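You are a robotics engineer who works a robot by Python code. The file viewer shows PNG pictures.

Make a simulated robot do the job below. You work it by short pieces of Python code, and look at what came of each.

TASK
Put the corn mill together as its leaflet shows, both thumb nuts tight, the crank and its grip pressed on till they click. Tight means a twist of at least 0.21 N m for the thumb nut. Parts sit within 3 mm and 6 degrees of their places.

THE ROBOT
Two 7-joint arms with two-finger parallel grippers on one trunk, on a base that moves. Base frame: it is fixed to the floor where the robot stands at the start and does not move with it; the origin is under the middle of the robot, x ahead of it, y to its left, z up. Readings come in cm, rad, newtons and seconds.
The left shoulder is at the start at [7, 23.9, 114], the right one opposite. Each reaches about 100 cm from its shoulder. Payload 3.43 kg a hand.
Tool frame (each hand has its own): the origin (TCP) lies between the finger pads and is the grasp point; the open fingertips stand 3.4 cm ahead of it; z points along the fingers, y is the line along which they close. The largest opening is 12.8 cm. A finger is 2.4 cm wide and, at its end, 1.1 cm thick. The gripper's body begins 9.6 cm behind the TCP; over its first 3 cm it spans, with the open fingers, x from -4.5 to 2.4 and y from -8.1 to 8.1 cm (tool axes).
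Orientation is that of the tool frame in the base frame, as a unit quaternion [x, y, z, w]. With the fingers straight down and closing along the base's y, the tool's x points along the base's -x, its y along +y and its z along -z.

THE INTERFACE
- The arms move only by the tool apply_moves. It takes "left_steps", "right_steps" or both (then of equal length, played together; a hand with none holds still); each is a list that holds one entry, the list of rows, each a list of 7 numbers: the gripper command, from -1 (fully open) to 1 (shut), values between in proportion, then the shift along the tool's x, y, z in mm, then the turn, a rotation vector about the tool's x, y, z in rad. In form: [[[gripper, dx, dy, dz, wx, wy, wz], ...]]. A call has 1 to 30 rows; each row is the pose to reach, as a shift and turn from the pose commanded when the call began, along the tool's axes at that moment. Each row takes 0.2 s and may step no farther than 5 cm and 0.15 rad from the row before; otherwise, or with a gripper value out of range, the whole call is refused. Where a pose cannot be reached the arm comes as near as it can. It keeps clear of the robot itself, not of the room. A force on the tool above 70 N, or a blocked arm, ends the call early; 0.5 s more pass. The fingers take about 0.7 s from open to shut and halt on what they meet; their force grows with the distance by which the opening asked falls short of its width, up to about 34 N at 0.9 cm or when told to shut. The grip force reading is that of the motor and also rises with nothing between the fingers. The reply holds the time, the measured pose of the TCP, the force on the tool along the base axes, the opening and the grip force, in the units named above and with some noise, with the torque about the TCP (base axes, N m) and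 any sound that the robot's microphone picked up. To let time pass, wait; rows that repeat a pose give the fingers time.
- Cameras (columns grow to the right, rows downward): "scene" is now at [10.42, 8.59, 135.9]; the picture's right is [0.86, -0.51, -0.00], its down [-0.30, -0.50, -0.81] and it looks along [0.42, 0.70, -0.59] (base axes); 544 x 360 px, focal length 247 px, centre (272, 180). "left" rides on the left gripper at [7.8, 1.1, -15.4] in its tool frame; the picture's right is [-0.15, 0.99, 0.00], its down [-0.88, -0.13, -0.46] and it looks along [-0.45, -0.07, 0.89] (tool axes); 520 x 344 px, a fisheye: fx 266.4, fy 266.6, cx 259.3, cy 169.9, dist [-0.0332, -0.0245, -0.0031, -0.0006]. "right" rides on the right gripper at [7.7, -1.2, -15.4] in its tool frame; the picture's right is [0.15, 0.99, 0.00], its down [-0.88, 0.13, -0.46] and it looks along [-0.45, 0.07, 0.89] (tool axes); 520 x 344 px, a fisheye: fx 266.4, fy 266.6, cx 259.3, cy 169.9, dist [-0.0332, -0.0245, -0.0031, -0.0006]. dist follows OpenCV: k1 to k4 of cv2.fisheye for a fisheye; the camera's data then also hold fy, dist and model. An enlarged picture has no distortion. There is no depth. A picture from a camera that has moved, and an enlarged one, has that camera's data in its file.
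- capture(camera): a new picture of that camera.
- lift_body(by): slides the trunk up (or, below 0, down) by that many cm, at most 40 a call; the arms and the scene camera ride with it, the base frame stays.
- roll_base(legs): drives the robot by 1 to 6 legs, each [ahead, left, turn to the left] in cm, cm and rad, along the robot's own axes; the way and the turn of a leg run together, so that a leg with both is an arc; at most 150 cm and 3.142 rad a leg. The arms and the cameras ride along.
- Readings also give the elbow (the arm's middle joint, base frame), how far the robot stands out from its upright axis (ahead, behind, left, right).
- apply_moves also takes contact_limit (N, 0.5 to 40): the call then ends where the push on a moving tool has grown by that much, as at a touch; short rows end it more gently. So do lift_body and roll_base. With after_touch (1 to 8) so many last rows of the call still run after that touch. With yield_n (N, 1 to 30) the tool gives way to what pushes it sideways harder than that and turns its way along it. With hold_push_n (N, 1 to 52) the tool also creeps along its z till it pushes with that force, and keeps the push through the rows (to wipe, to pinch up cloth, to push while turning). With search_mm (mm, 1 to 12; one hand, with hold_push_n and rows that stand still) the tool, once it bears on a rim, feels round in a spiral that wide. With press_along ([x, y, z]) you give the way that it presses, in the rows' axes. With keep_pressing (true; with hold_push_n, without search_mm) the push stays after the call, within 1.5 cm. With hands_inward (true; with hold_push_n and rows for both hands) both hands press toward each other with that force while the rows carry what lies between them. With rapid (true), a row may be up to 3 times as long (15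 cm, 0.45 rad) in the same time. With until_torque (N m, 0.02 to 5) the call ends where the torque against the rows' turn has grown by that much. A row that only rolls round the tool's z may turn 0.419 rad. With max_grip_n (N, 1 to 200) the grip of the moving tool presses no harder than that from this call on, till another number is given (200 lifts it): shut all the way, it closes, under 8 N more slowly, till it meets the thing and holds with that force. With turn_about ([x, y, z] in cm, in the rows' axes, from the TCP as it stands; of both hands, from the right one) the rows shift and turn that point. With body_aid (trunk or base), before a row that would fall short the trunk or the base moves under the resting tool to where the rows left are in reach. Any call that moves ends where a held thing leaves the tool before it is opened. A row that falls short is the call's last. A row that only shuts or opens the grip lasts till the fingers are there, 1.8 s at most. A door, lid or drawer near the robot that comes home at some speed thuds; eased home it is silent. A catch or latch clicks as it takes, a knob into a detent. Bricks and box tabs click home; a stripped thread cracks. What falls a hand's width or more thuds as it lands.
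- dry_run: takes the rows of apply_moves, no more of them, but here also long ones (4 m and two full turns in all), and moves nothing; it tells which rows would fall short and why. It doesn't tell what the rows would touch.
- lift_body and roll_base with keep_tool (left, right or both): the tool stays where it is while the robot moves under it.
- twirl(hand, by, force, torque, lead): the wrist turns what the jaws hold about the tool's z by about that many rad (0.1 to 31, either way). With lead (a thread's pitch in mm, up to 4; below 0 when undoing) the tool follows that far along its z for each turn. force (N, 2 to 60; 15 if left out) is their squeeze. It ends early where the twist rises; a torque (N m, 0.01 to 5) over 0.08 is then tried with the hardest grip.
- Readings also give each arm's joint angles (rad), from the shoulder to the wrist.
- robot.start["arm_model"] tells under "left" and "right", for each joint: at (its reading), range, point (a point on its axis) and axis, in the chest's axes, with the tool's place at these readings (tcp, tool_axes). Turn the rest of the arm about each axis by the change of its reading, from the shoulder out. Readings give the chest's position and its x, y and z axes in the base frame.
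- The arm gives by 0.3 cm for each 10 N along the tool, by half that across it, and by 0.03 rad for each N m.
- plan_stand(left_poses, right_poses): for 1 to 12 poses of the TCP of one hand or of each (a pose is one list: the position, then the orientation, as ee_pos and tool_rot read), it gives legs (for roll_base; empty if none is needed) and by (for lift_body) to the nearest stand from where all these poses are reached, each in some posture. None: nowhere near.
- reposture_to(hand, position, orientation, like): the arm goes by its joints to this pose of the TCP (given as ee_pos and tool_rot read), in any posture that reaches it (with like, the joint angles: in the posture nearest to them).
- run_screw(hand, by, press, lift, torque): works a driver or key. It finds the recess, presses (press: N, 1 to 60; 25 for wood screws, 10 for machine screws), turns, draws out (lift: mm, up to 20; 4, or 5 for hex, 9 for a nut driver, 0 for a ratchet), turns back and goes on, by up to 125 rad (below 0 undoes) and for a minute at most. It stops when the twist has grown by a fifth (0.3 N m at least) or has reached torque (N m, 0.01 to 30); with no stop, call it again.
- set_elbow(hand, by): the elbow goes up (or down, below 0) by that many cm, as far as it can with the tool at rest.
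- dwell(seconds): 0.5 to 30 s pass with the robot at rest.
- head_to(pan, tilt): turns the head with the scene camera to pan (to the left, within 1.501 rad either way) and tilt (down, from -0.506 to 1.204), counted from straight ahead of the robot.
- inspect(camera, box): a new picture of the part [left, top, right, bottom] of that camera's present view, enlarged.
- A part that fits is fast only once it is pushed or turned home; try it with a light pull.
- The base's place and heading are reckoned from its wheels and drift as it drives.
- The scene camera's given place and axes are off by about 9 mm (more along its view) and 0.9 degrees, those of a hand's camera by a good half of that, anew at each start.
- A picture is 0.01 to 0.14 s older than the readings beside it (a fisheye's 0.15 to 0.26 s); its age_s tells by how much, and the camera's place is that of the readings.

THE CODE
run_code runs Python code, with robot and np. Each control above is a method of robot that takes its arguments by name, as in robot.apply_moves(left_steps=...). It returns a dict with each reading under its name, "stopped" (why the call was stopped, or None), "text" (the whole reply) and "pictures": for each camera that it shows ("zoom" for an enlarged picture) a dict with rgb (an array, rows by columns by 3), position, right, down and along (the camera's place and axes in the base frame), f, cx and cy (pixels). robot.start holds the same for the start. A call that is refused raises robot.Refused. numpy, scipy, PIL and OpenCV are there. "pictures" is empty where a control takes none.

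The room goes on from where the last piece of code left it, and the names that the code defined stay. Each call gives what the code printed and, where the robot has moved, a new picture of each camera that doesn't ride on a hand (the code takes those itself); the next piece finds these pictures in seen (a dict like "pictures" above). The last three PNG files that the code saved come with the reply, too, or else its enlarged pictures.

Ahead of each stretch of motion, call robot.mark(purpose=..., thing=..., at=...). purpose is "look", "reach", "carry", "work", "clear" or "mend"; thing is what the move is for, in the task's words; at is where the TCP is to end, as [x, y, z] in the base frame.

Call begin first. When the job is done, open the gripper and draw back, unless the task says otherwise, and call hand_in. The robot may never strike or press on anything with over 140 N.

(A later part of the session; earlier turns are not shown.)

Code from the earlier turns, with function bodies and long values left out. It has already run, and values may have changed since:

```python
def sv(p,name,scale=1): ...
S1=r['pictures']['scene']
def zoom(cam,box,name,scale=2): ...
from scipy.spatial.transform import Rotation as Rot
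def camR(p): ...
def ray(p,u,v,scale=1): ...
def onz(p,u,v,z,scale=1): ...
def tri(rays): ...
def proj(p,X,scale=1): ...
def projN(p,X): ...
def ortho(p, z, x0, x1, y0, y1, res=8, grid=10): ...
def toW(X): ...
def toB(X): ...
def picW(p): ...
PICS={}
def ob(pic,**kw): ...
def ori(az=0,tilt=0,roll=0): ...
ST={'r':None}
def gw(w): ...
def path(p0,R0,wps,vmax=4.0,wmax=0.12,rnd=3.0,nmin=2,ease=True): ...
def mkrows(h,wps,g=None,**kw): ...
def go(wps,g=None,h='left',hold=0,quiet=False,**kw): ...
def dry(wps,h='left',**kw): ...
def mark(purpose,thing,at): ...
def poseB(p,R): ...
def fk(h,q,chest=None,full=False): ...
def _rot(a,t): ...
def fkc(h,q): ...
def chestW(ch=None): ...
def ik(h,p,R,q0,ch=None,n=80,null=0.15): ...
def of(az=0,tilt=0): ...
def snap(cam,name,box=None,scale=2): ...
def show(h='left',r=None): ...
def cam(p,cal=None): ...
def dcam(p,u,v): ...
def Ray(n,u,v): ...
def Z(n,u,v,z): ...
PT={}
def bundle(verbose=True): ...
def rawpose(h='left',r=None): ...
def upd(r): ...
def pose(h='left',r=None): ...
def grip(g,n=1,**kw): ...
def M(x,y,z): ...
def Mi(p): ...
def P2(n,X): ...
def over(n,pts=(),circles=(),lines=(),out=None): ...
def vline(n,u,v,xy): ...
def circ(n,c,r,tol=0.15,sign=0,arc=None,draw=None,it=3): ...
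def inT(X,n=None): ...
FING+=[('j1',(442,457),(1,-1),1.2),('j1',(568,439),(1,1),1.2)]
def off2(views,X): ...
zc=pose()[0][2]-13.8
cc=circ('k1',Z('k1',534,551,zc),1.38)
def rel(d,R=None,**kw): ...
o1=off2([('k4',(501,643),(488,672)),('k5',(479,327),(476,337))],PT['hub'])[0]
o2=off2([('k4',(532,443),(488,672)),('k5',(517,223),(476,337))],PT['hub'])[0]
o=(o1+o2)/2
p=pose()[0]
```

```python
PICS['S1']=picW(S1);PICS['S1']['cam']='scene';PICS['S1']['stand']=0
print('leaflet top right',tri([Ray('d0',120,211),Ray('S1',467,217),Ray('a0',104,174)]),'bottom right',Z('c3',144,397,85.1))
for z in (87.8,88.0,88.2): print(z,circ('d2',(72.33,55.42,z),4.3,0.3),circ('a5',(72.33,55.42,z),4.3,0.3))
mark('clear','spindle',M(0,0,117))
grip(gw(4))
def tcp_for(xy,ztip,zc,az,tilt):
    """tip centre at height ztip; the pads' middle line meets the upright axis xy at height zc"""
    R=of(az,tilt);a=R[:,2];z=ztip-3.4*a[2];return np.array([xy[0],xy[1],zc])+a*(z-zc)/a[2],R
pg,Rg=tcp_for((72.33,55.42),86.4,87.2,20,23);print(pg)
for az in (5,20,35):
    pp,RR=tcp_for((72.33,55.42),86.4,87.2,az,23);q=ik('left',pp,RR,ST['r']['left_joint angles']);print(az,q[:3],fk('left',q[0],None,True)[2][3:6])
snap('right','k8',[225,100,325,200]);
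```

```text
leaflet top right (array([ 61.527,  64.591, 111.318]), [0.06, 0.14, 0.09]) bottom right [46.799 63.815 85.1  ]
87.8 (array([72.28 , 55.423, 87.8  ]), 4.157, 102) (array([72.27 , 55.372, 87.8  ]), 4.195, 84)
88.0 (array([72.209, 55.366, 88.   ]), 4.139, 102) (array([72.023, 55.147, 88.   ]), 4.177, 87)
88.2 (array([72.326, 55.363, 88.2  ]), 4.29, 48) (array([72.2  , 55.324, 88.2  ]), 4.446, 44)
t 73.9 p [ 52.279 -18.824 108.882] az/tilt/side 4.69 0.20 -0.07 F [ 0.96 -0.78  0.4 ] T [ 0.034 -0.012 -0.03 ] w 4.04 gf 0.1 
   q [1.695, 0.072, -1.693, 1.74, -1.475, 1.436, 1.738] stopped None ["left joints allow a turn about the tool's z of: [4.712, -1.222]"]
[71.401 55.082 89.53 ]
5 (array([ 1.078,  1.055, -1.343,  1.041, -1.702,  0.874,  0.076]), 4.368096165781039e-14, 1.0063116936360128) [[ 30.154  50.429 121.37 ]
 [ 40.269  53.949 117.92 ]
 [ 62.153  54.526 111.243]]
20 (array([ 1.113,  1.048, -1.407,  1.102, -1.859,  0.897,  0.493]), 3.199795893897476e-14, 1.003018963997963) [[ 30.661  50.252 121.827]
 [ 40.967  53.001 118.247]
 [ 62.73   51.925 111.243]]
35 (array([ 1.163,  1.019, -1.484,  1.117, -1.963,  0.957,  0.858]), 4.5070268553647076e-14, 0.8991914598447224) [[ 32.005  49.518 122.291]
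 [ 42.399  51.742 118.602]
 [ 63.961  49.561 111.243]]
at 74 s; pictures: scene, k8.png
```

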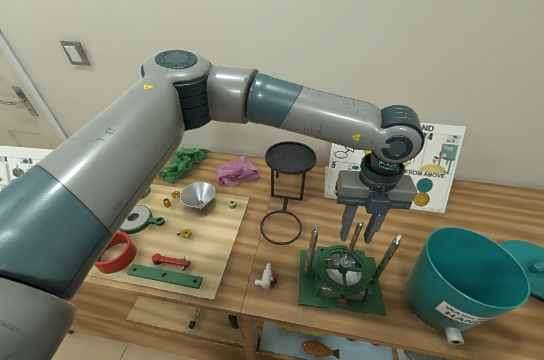

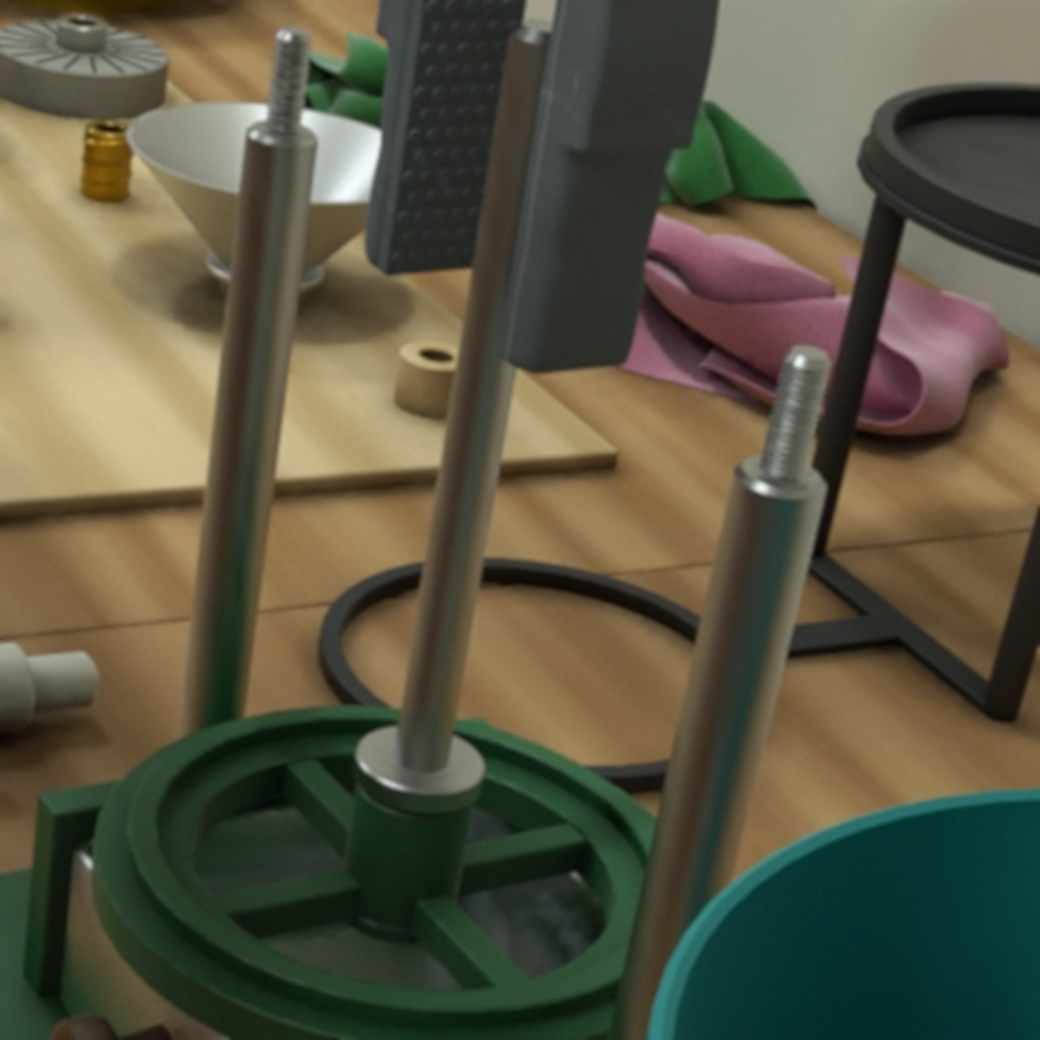

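```python
p=pose()[0]
w=[(p+[0,0,10],None,gw(4)),((63,15,116),of(10,12),gw(11)),(pg+[0,-2,13],Rg,gw(11)),(pg+[0,0,5],Rg,gw(11))]
dry(w)
mark('reach','lower stone',pg)
go(w,rnd=4,hold=2);print(toW(ST['r']['left_elbow']))
snap('left','l0');snap('left','l1',[175,65,335,225],0)
cb=circ('l1',(72.3,55.4,87.75),4.17,0.5);ch_=circ('l1',(cb[0][0],cb[0][1],89.0),0.68,0.15);print(cb,ch_);over('l1',circles=[cb[:2],ch_[:2]])
snap('scene','l2',[300,212,410,300]);snap('right','l3',[225,90,325,200],0);
```

```text
26 rows: every row is in reach
t 80.4 p [71.155 54.997 94.611] az/tilt/side 20.48 22.77 -0.15 F [-0.24  0.32  0.2 ] T [-0.002  0.036  0.   ] w 11.02 gf 0.1 
   q [1.417, 1.107, -1.778, 1.216, -1.742, 0.874, 0.579] stopped None ["left joints allow a turn about the tool's z of: [3.491, -2.443]"]
[ 30.471  52.311 127.74 ]
(array([72.43 , 55.427, 87.75 ]), 4.129, 91) (array([72.471, 55.435, 89.   ]), 0.701, 135)
at 80 s; pictures: scene, l0.png, l1.png, l2.png
```

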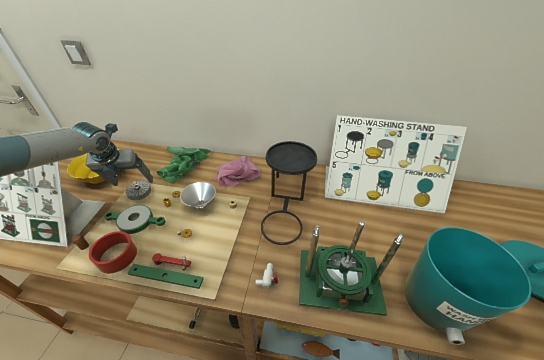

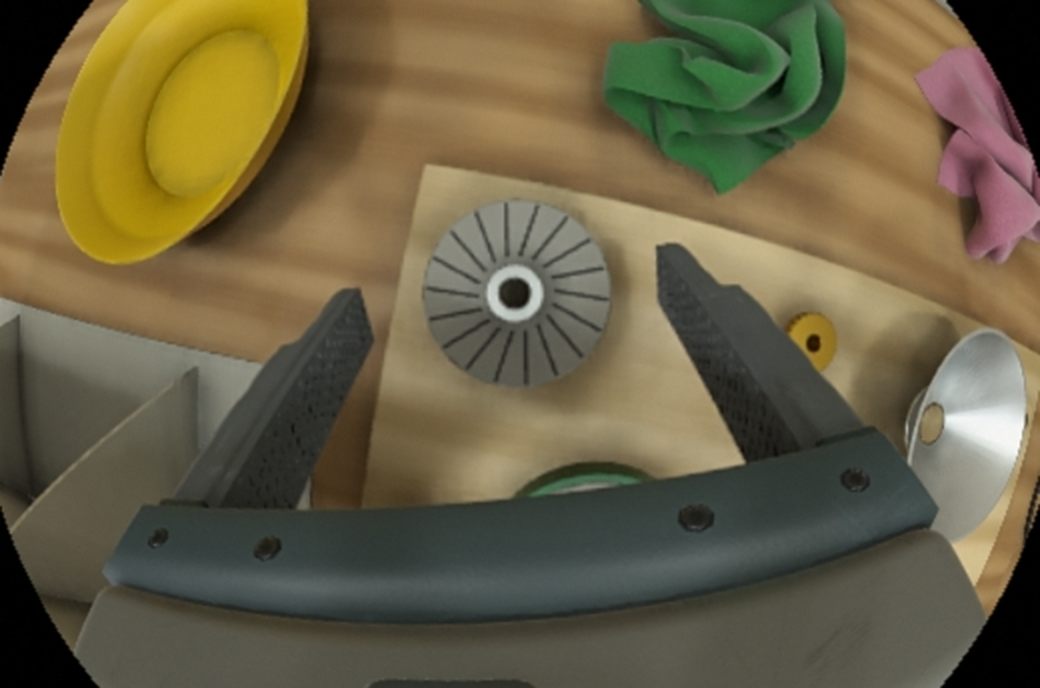

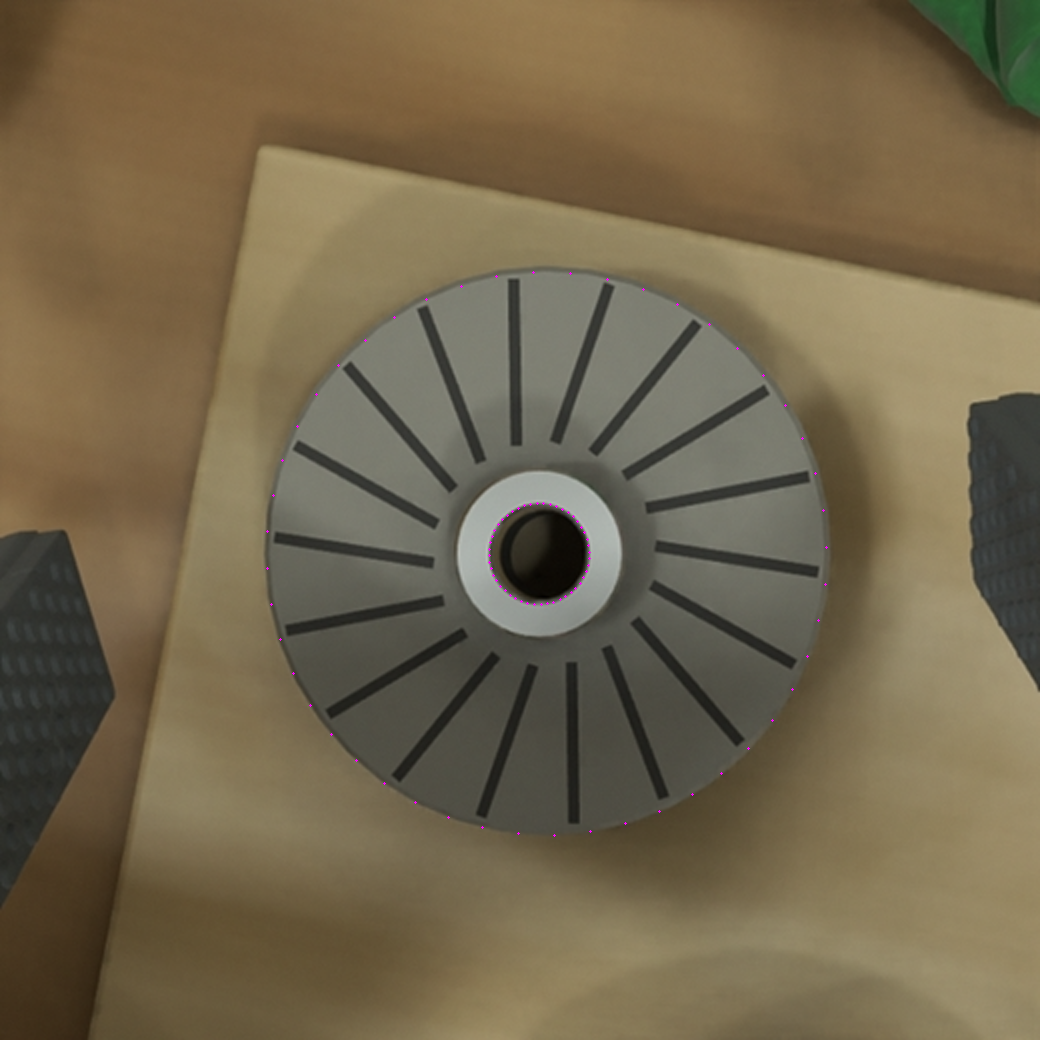

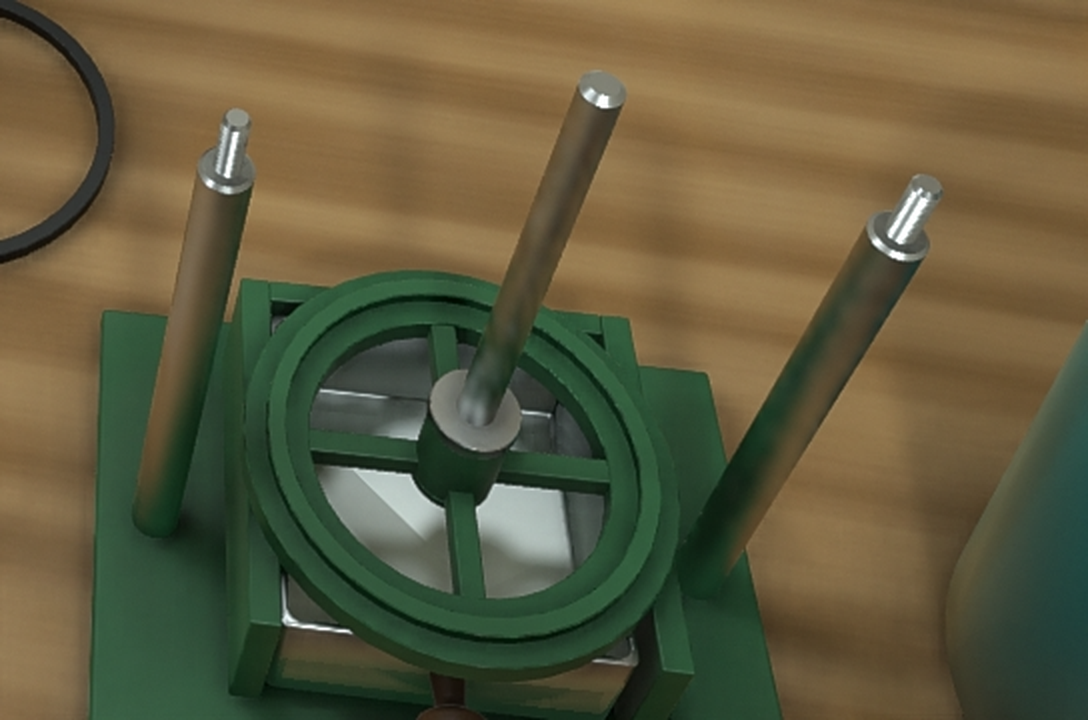

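```python
ob('l1',burr=(539,553));FING+=[('l1',(66,530),(1,-1),11.0),('l1',(116,699),(-1,-1),11.0),('l1',(970,404),(1,1),11.0),('l1',(974,584),(-1,1),11.0)]
pg,Rg=tcp_for((72.40,55.42),86.45,87.2,20,23)
go([(pg,Rg)],vmax=0.5,contact_limit=5)
grip(1)
snap('left','m1',[175,65,335,225],0)
ch_=circ('m1',(72.45,55.43,89.0),0.70,0.3);cbo=circ('m1',ch_[0],1.15,0.1);print(ch_,cbo,inT(ch_[0]));over('m1',circles=[cbo[:2],ch_[:2]])
HELD=dict(c=inT(ch_[0]),up=pose()[1].T@np.array([0,0,1.]));print(HELD)
sv(PICS['l3'],'l3.png',2)
```

```text
t 83.4 p [71.681 55.129 89.613] az/tilt/side 19.96 23.14 -0.17 F [ 0.36 -0.48  0.3 ] T [0.038 0.016 0.   ] w 11.02 gf 0.1 
   q [1.321, 1.056, -1.773, 1.127, -1.728, 0.778, 0.55] stopped None ["left joints allow a turn about the tool's z of: [3.491, -2.443]"]
t 84.3 p [71.599 55.307 89.62 ] az/tilt/side 19.98 23.19 0.24 F [-1.02  0.86  1.1 ] T [-0.12 -0.04 -0.01] w 8.29 gf 34.1 
   q [1.337, 1.051, -1.806, 1.127, -1.723, 0.768, 0.559] stopped None ["left joints allow a turn about the tool's z of: [3.491, -2.443]"]
(array([72.474, 55.66 , 89.   ]), 0.7, 144) (array([72.475, 55.661, 89.   ]), 1.144, 144) [ 0.623 -0.029  0.941]
{'c': array([ 0.623, -0.029,  0.941]), 'up': array([ 0.394, -0.004, -0.919])}
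at 84 s; pictures: scene, m1.png, l3.png
```

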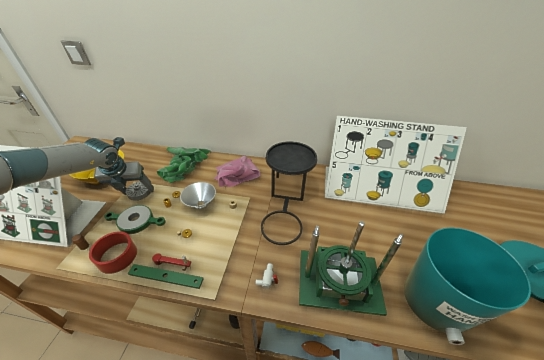

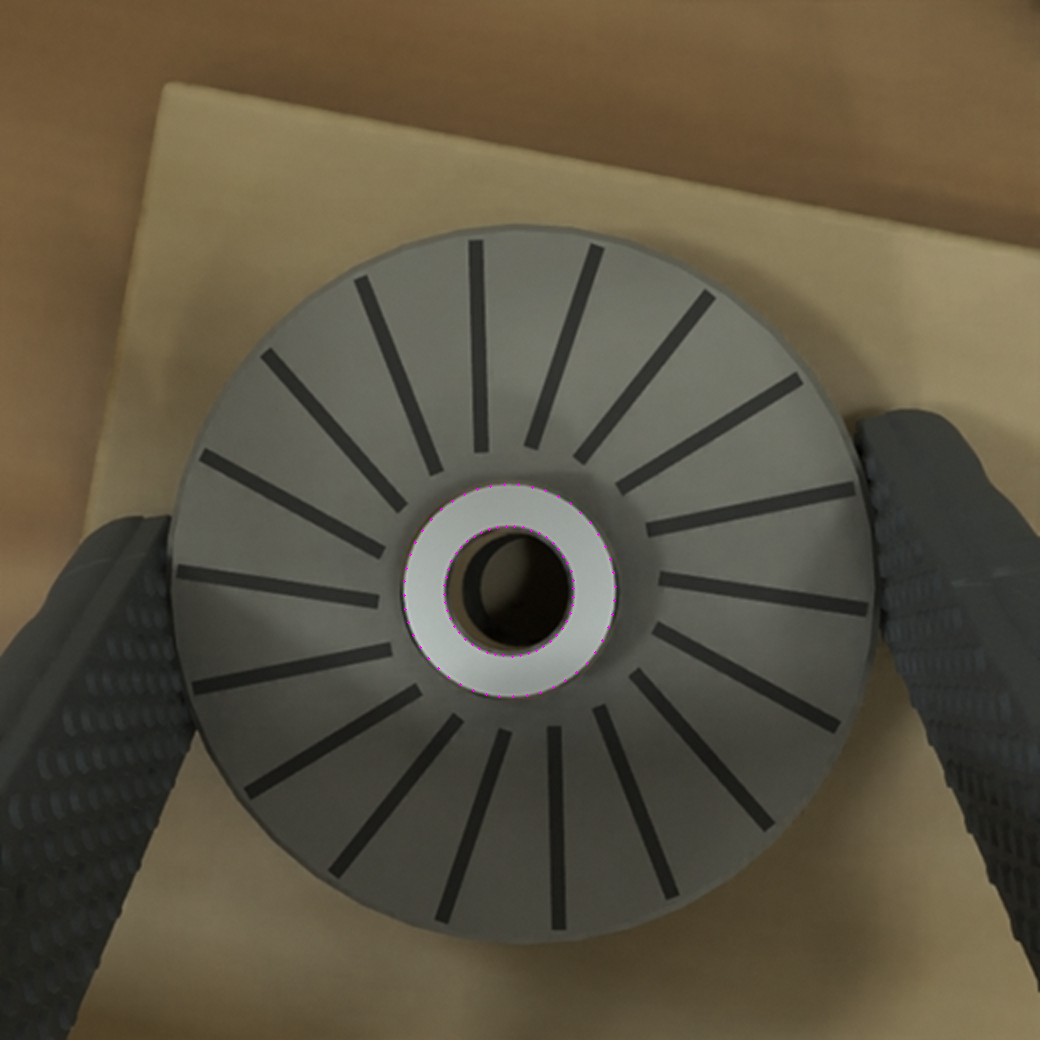

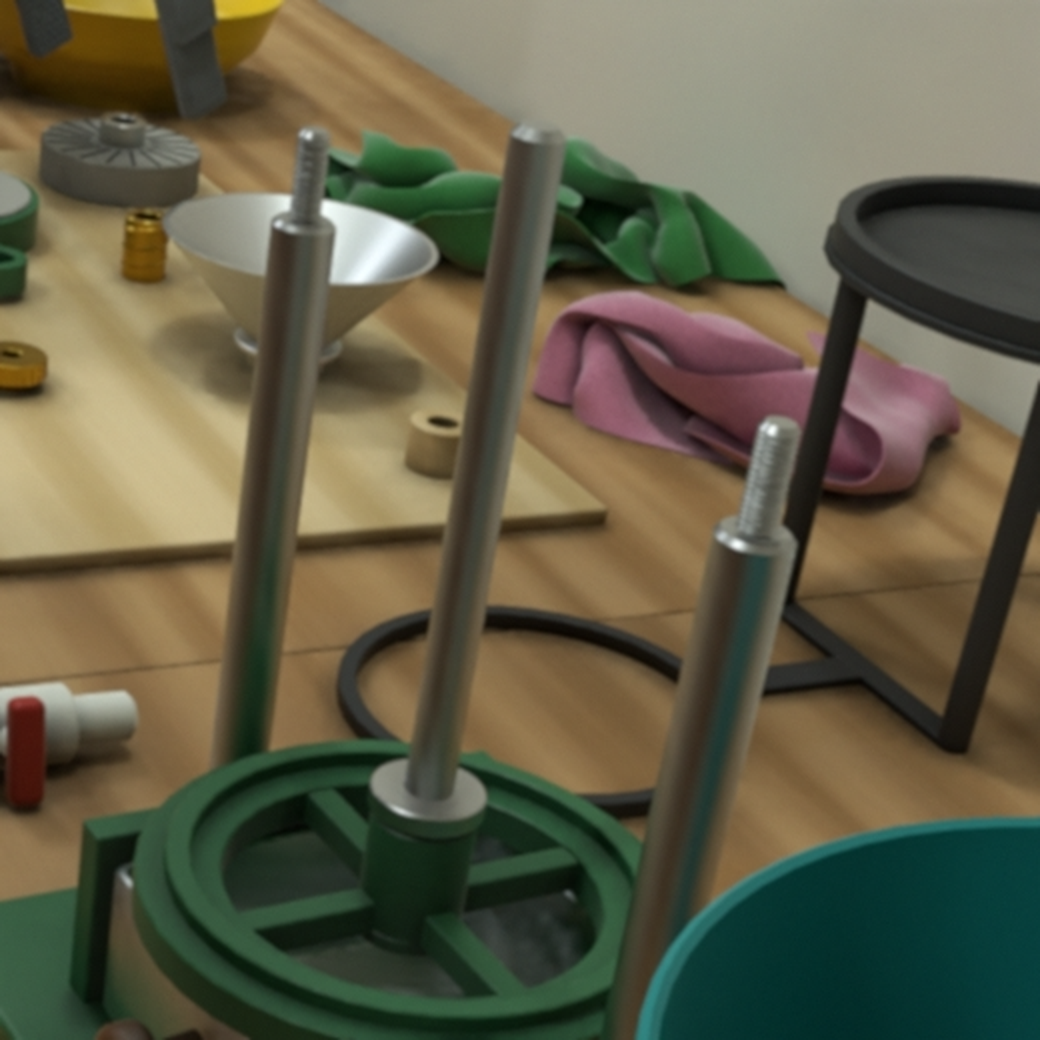

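```python
tL=tri([Ray('l2',237,116),Ray('l3',314,133)]);tR=tri([Ray('l2',926,184),Ray('l3',779,424)]);tS=tri([Ray('l2',602,83),Ray('l3',538,130)]);print(tL,tR,tS)
SP=tS[0]-((tL[0]+tR[0])-(PT['pLtip']+PT['pRtip']))/2;print(SP,Mi(SP))
def level(az):
    """tool orientation at azimuth az that keeps the held part upright"""
    u=HELD['up']/np.linalg.norm(HELD['up']);t=np.degrees(np.arctan2(u[0],-u[2]));R=of(az,t);a=R@u
    return Rot.from_rotvec(np.cross(a,[0,0,1])).as_matrix()@R
def place(X,az,R=None):
    R=level(az) if R is None else R;return np.array(X,float)-R@HELD['c'],R
pt,Rt=place((SP[0],SP[1],SP[2]+3.4+1.0),4.66);print(pt)
p=pose()[0]
w=[(p+[0,-0.5,10],None),((62,15,119),level(10)),(pt+[0,0,2],Rt),(pt,Rt)]
dry(w)
mark('carry','lower stone',pt-[0,0,17])
go(w,rnd=5,hold=2)
snap('left','n1',[215,115,295,195]);snap('right','n2',[225,80,325,180]);snap('left','n3',[120,50,400,240]);
```

```text
(array([ 51.828,  -9.864, 108.238]), [0.09, 0.09]) (array([ 53.238, -27.74 , 108.251]), [0.1, 0.1]) (array([ 52.547, -18.778, 111.   ]), [0.08, 0.08])
[ 52.497 -18.802 110.812] [ -0.001   0.029 110.812]
[ 51.559 -18.909 115.832]
26 rows: every row is in reach
t 91.2 p [ 51.05  -18.832 115.578] az/tilt/side 4.46 22.95 -0.11 F [-0.44  0.42 -3.1 ] T [-0.012  0.016 -0.02 ] w 8.29 gf 34.1 
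   q [1.815, 0.03, -1.639, 1.99, -1.735, 1.595, 2.037] stopped None ["left joints allow a turn about the tool's z of: [5.061, -1.047]"]
at 91 s; pictures: scene, n1.png, n2.png, n3.png
```

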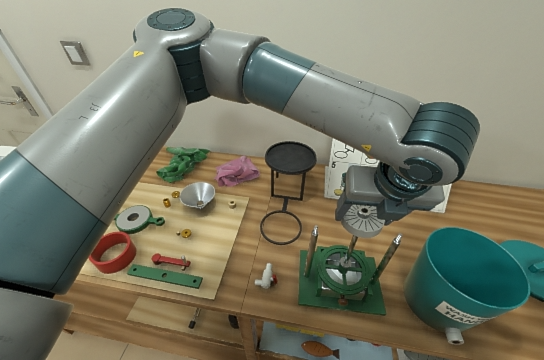

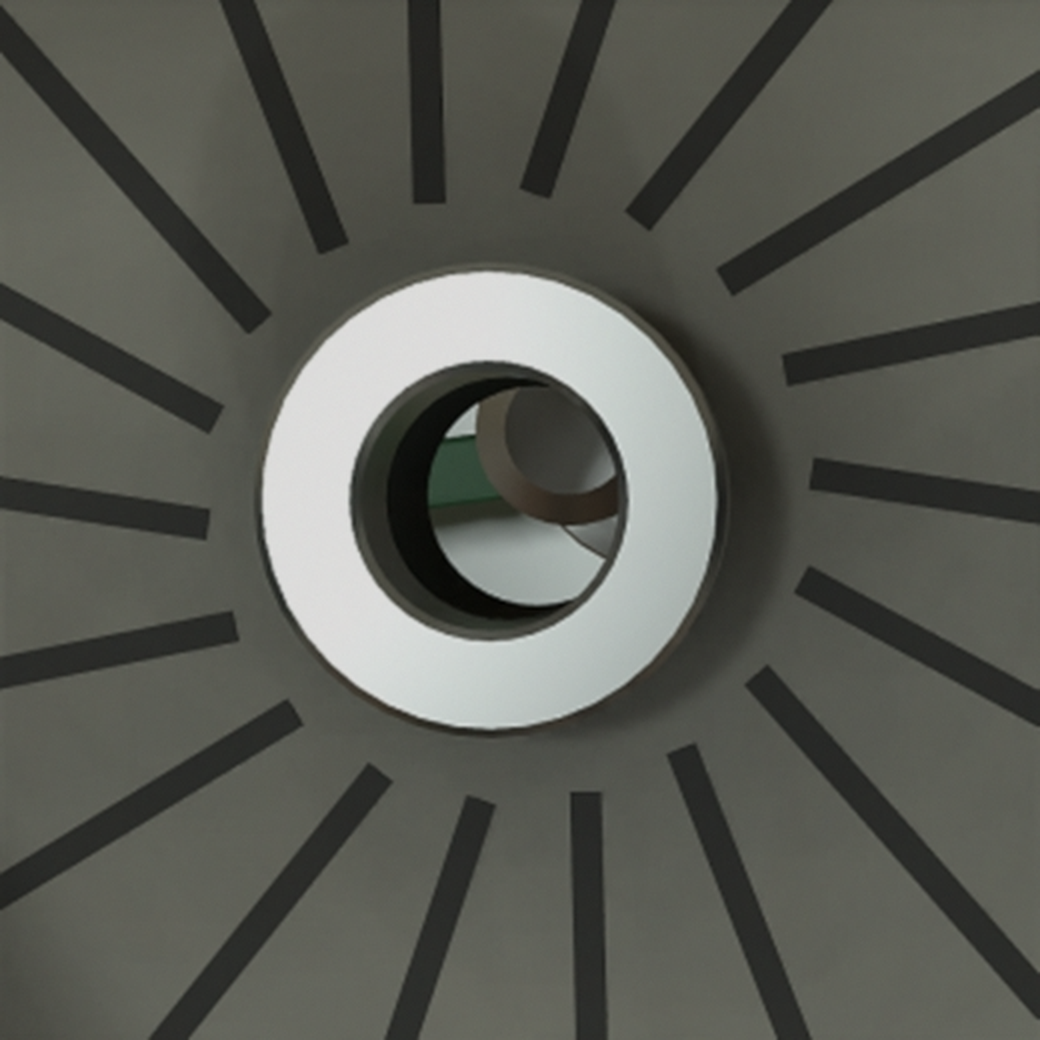

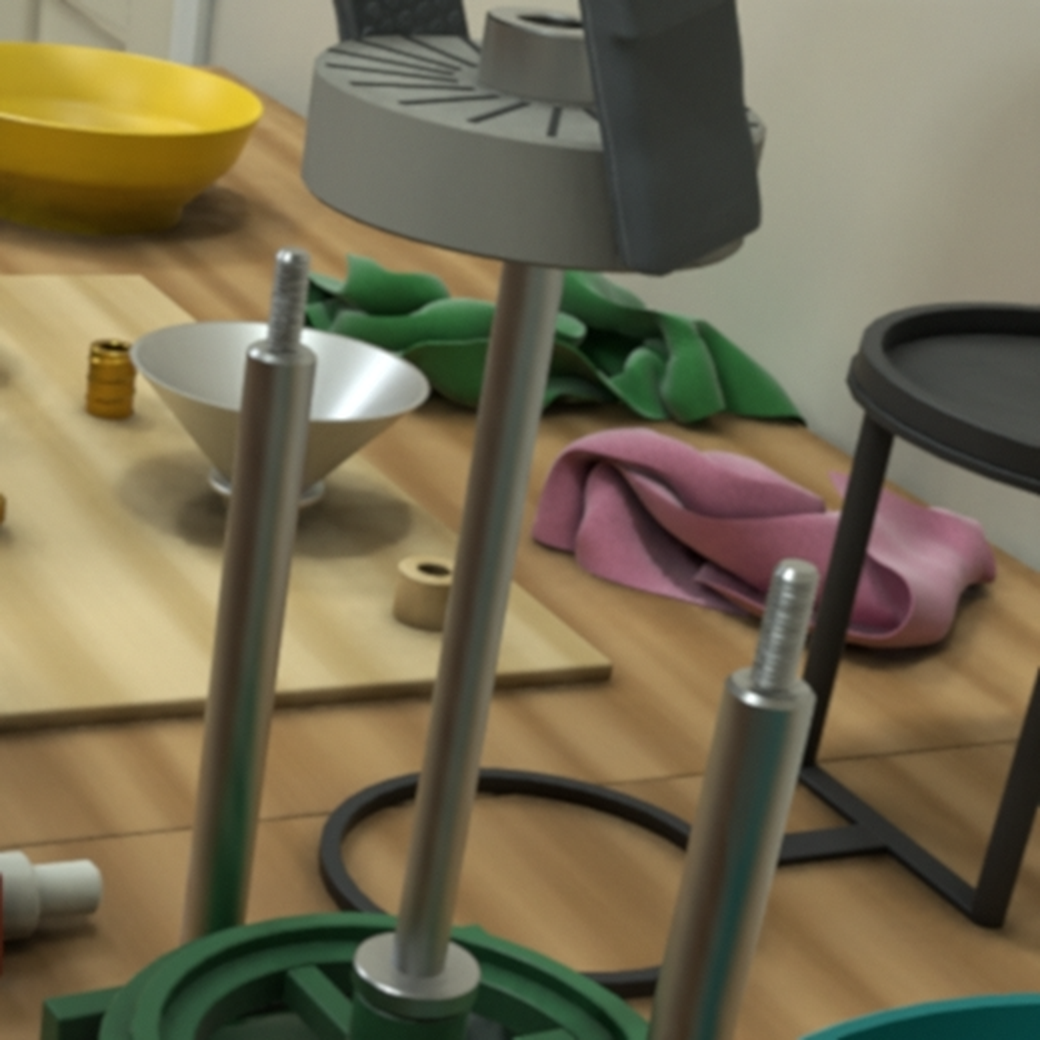

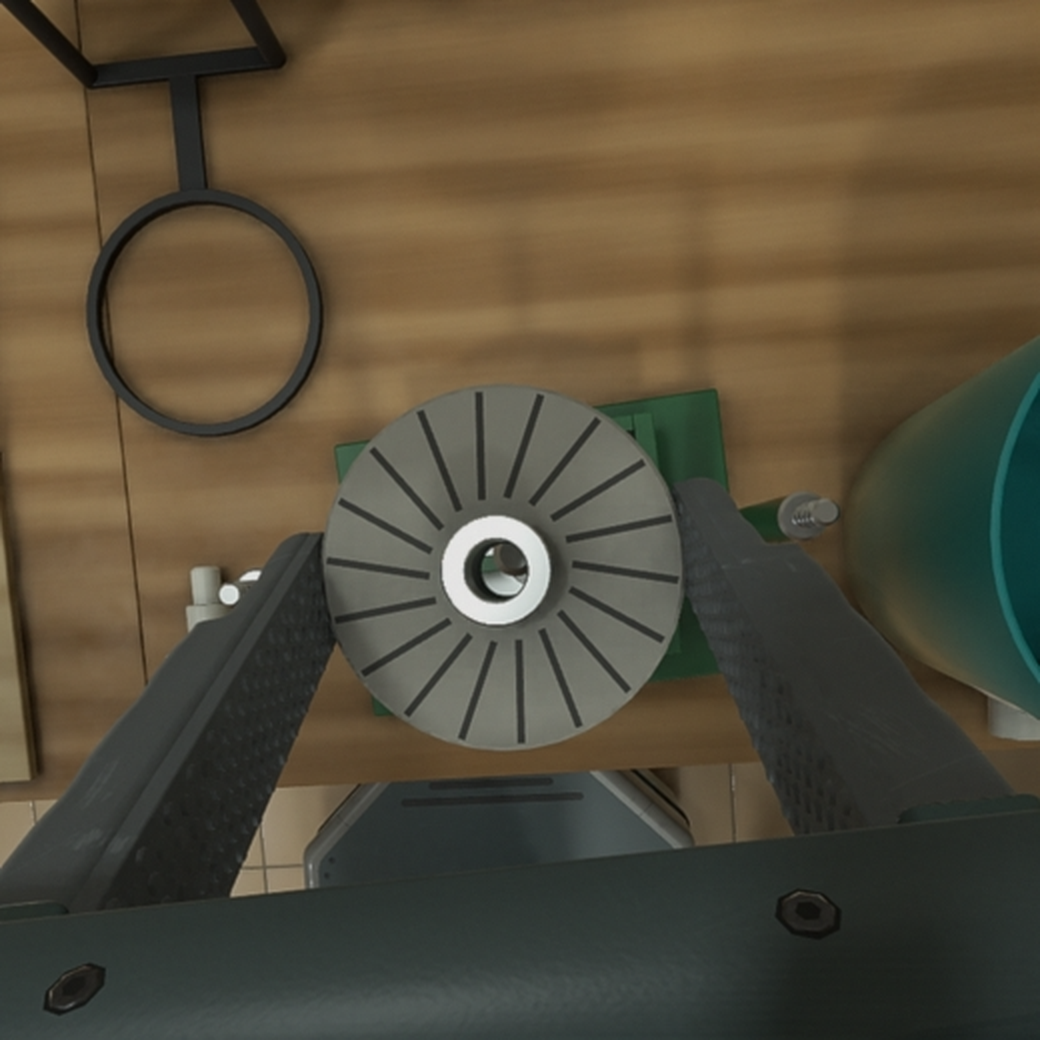

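```python
def heldW(): p,R=pose();return p+R@HELD['c']
zt=heldW()[2]
top=circ('n1',Z('n1',489,500,zt),0.7,0.08);bot=circ('n1',Z('n1',538,495,zt-3.4),0.66,0.06,arc=(30,190));s=Z('n1',568,433,SP[2]);print(heldW(),top,bot,s)
print(Z('n3',230,594,108.05),Z('n3',826,511,108.05))
d=s-bot[0];print(d)
rel((d[0],d[1],-0.5),R=level(4.66),nmin=3,hold=1)
snap('left','n4',[215,115,295,195]);
```

```text
[ 51.985 -18.732 114.954] (array([ 51.986, -18.73 , 114.954]), 0.7, 144) (array([ 51.987, -18.743, 111.554]), 0.66, 138) [ 52.36  -18.91  110.812]
[ 51.647 -10.031 108.05 ] [ 53.136 -27.868 108.05 ]
[ 0.373 -0.167 -0.742]
t 92.2 p [ 51.55  -19.089 115.187] az/tilt/side 4.36 23.34 0.22 F [-0.32 -0.24 -3.5 ] T [ 0.016  0.012 -0.03 ] w 8.29 gf 34.6 
   q [1.808, 0.021, -1.648, 1.974, -1.747, 1.593, 2.032] stopped None ["left joints allow a turn about the tool's z of: [5.061, -1.047]"]
at 92 s; pictures: scene, n4.png
```

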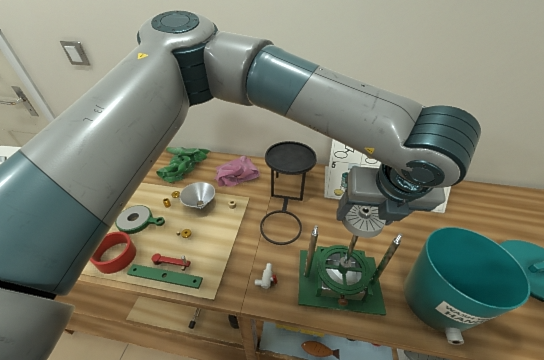

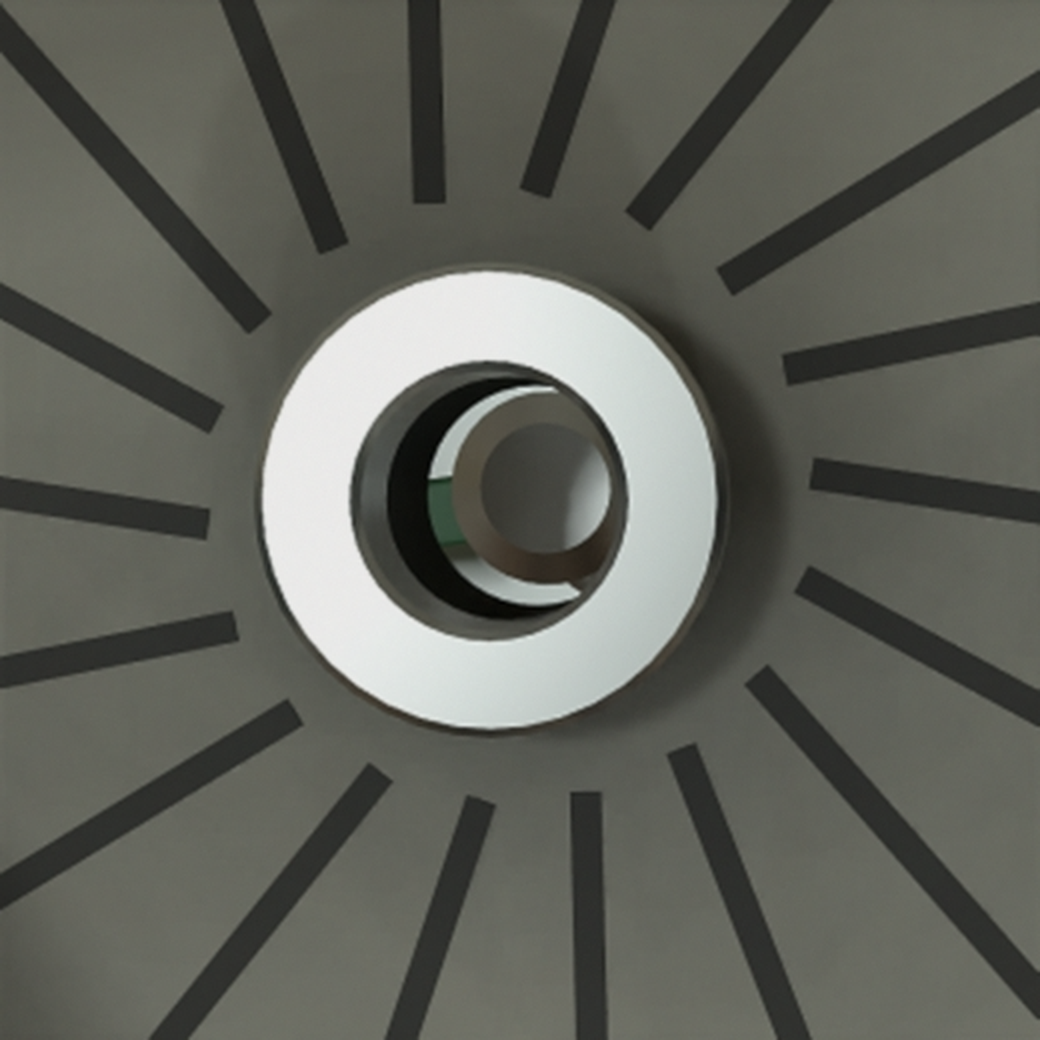

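```python
zt=heldW()[2];d=Z('n4',546,488,SP[2])-Z('n4',538,495,zt-3.4);print(d)
p=pose()[0]
go([(p+[d[0],d[1],-0.3],None),(p+[d[0],d[1],-9],None)],vmax=0.45,ease=False,rnd=0,contact_limit=4)
print(heldW(),toW(ST['r']['left_elbow']))
snap('left','n5',[120,50,400,240]);snap('right','n6',[205,80,325,200]);
```

```text
[ 0.041 -0.025 -0.357]
t 96.9 p [ 51.43  -19.186 106.24 ] az/tilt/side 4.57 23.23 0.74 F [ 0.02  0.14 -3.8 ] T [-0.024  0.032 -0.01 ] w 8.29 gf 33.8 
   q [1.676, -0.007, -1.777, 1.972, -1.909, 1.548, 2.093] stopped None ["left joints allow a turn about the tool's z of: [5.236, -1.047]"]
[ 52.367 -19.07  105.621] [ 51.073  11.547 136.05 ]
at 97 s; pictures: scene, n5.png, n6.png
```

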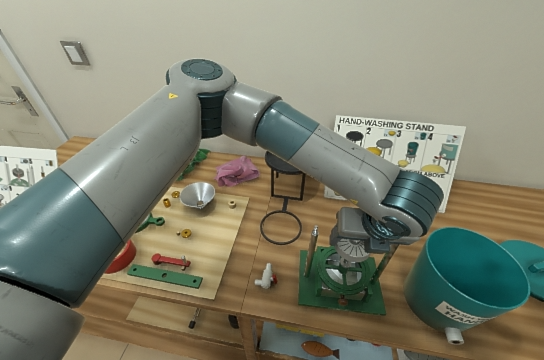

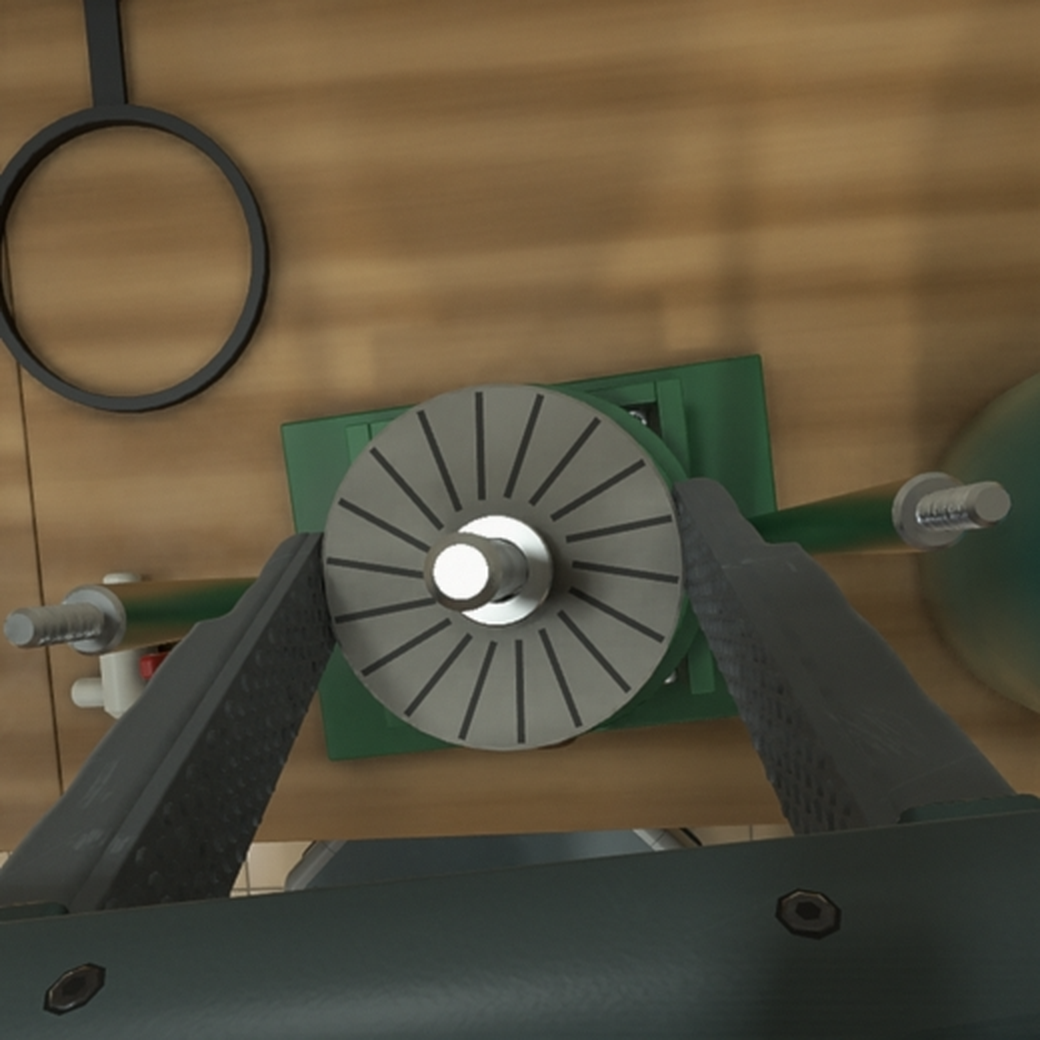

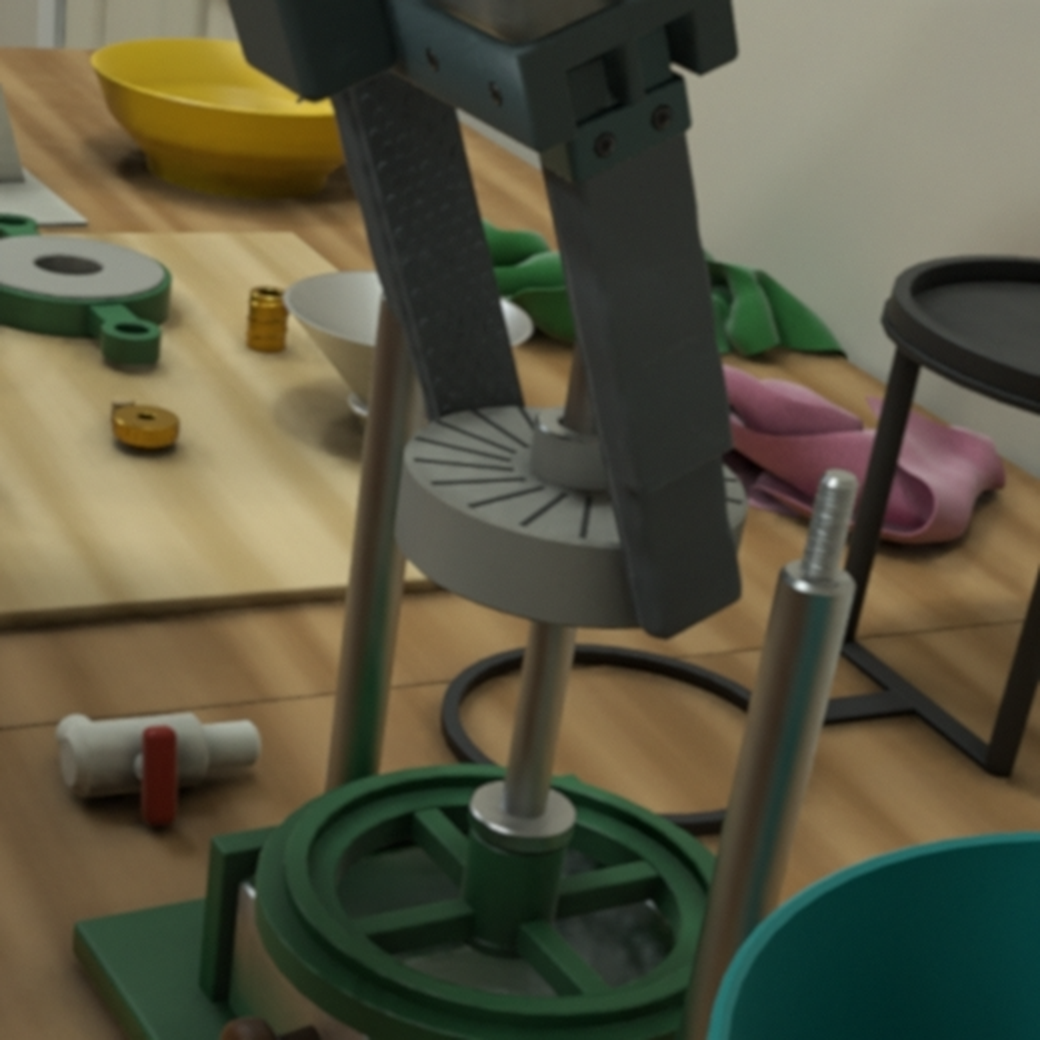

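```python
a,b=Z('n5',23,629,108.05),Z('n5',990,502,108.05);c=(a+b)/2;print(a,b,c,np.linalg.norm(a-b),Z('n5',459,572,110.8),(Z('n5',761,353,86.12)+Z('n5',329,760,86.12))/2)
pt,Rt=place((c[0],c[1],97.8),4.66);p=pose()[0]
go([(np.r_[pt[:2],p[2]-2],Rt),(pt,Rt)],vmax=0.4,ease=False,rnd=0,contact_limit=4)
print(heldW())
snap('left','n7',[120,50,400,240]);snap('right','n8',[205,80,345,220]);
```

```text
[ 51.663 -10.239 108.05 ] [ 53.153 -27.941 108.05 ] [ 52.408 -19.09  108.05 ] 17.764708723517153 [ 52.374 -19.032 110.8  ] [ 52.503 -19.118  86.12 ]
t 101.5 p [ 51.482 -19.077  99.049] az/tilt/side 4.12 23.51 0.47 F [-0.66  1.38 -3.3 ] T [0.05 0.05 0.  ] w 8.29 gf 33.6 
   q [1.574, -0.024, -1.883, 1.937, -2.044, 1.489, 2.121] stopped stopped in row 20 (left hand): the force on the tool changed by as much as was asked; the commanded pose now lies on the row's line, as far along as the tool got ["left joints allow a turn about the tool's z of: [4.887, -1.222]", "stopped in row 20 (left hand): the force on the tool changed by as much as was asked; the commanded pose now lies on the row's line, as far along as the tool got"]
[ 52.424 -18.972  98.434]
at 101 s; pictures: scene, n7.png, n8.png
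```

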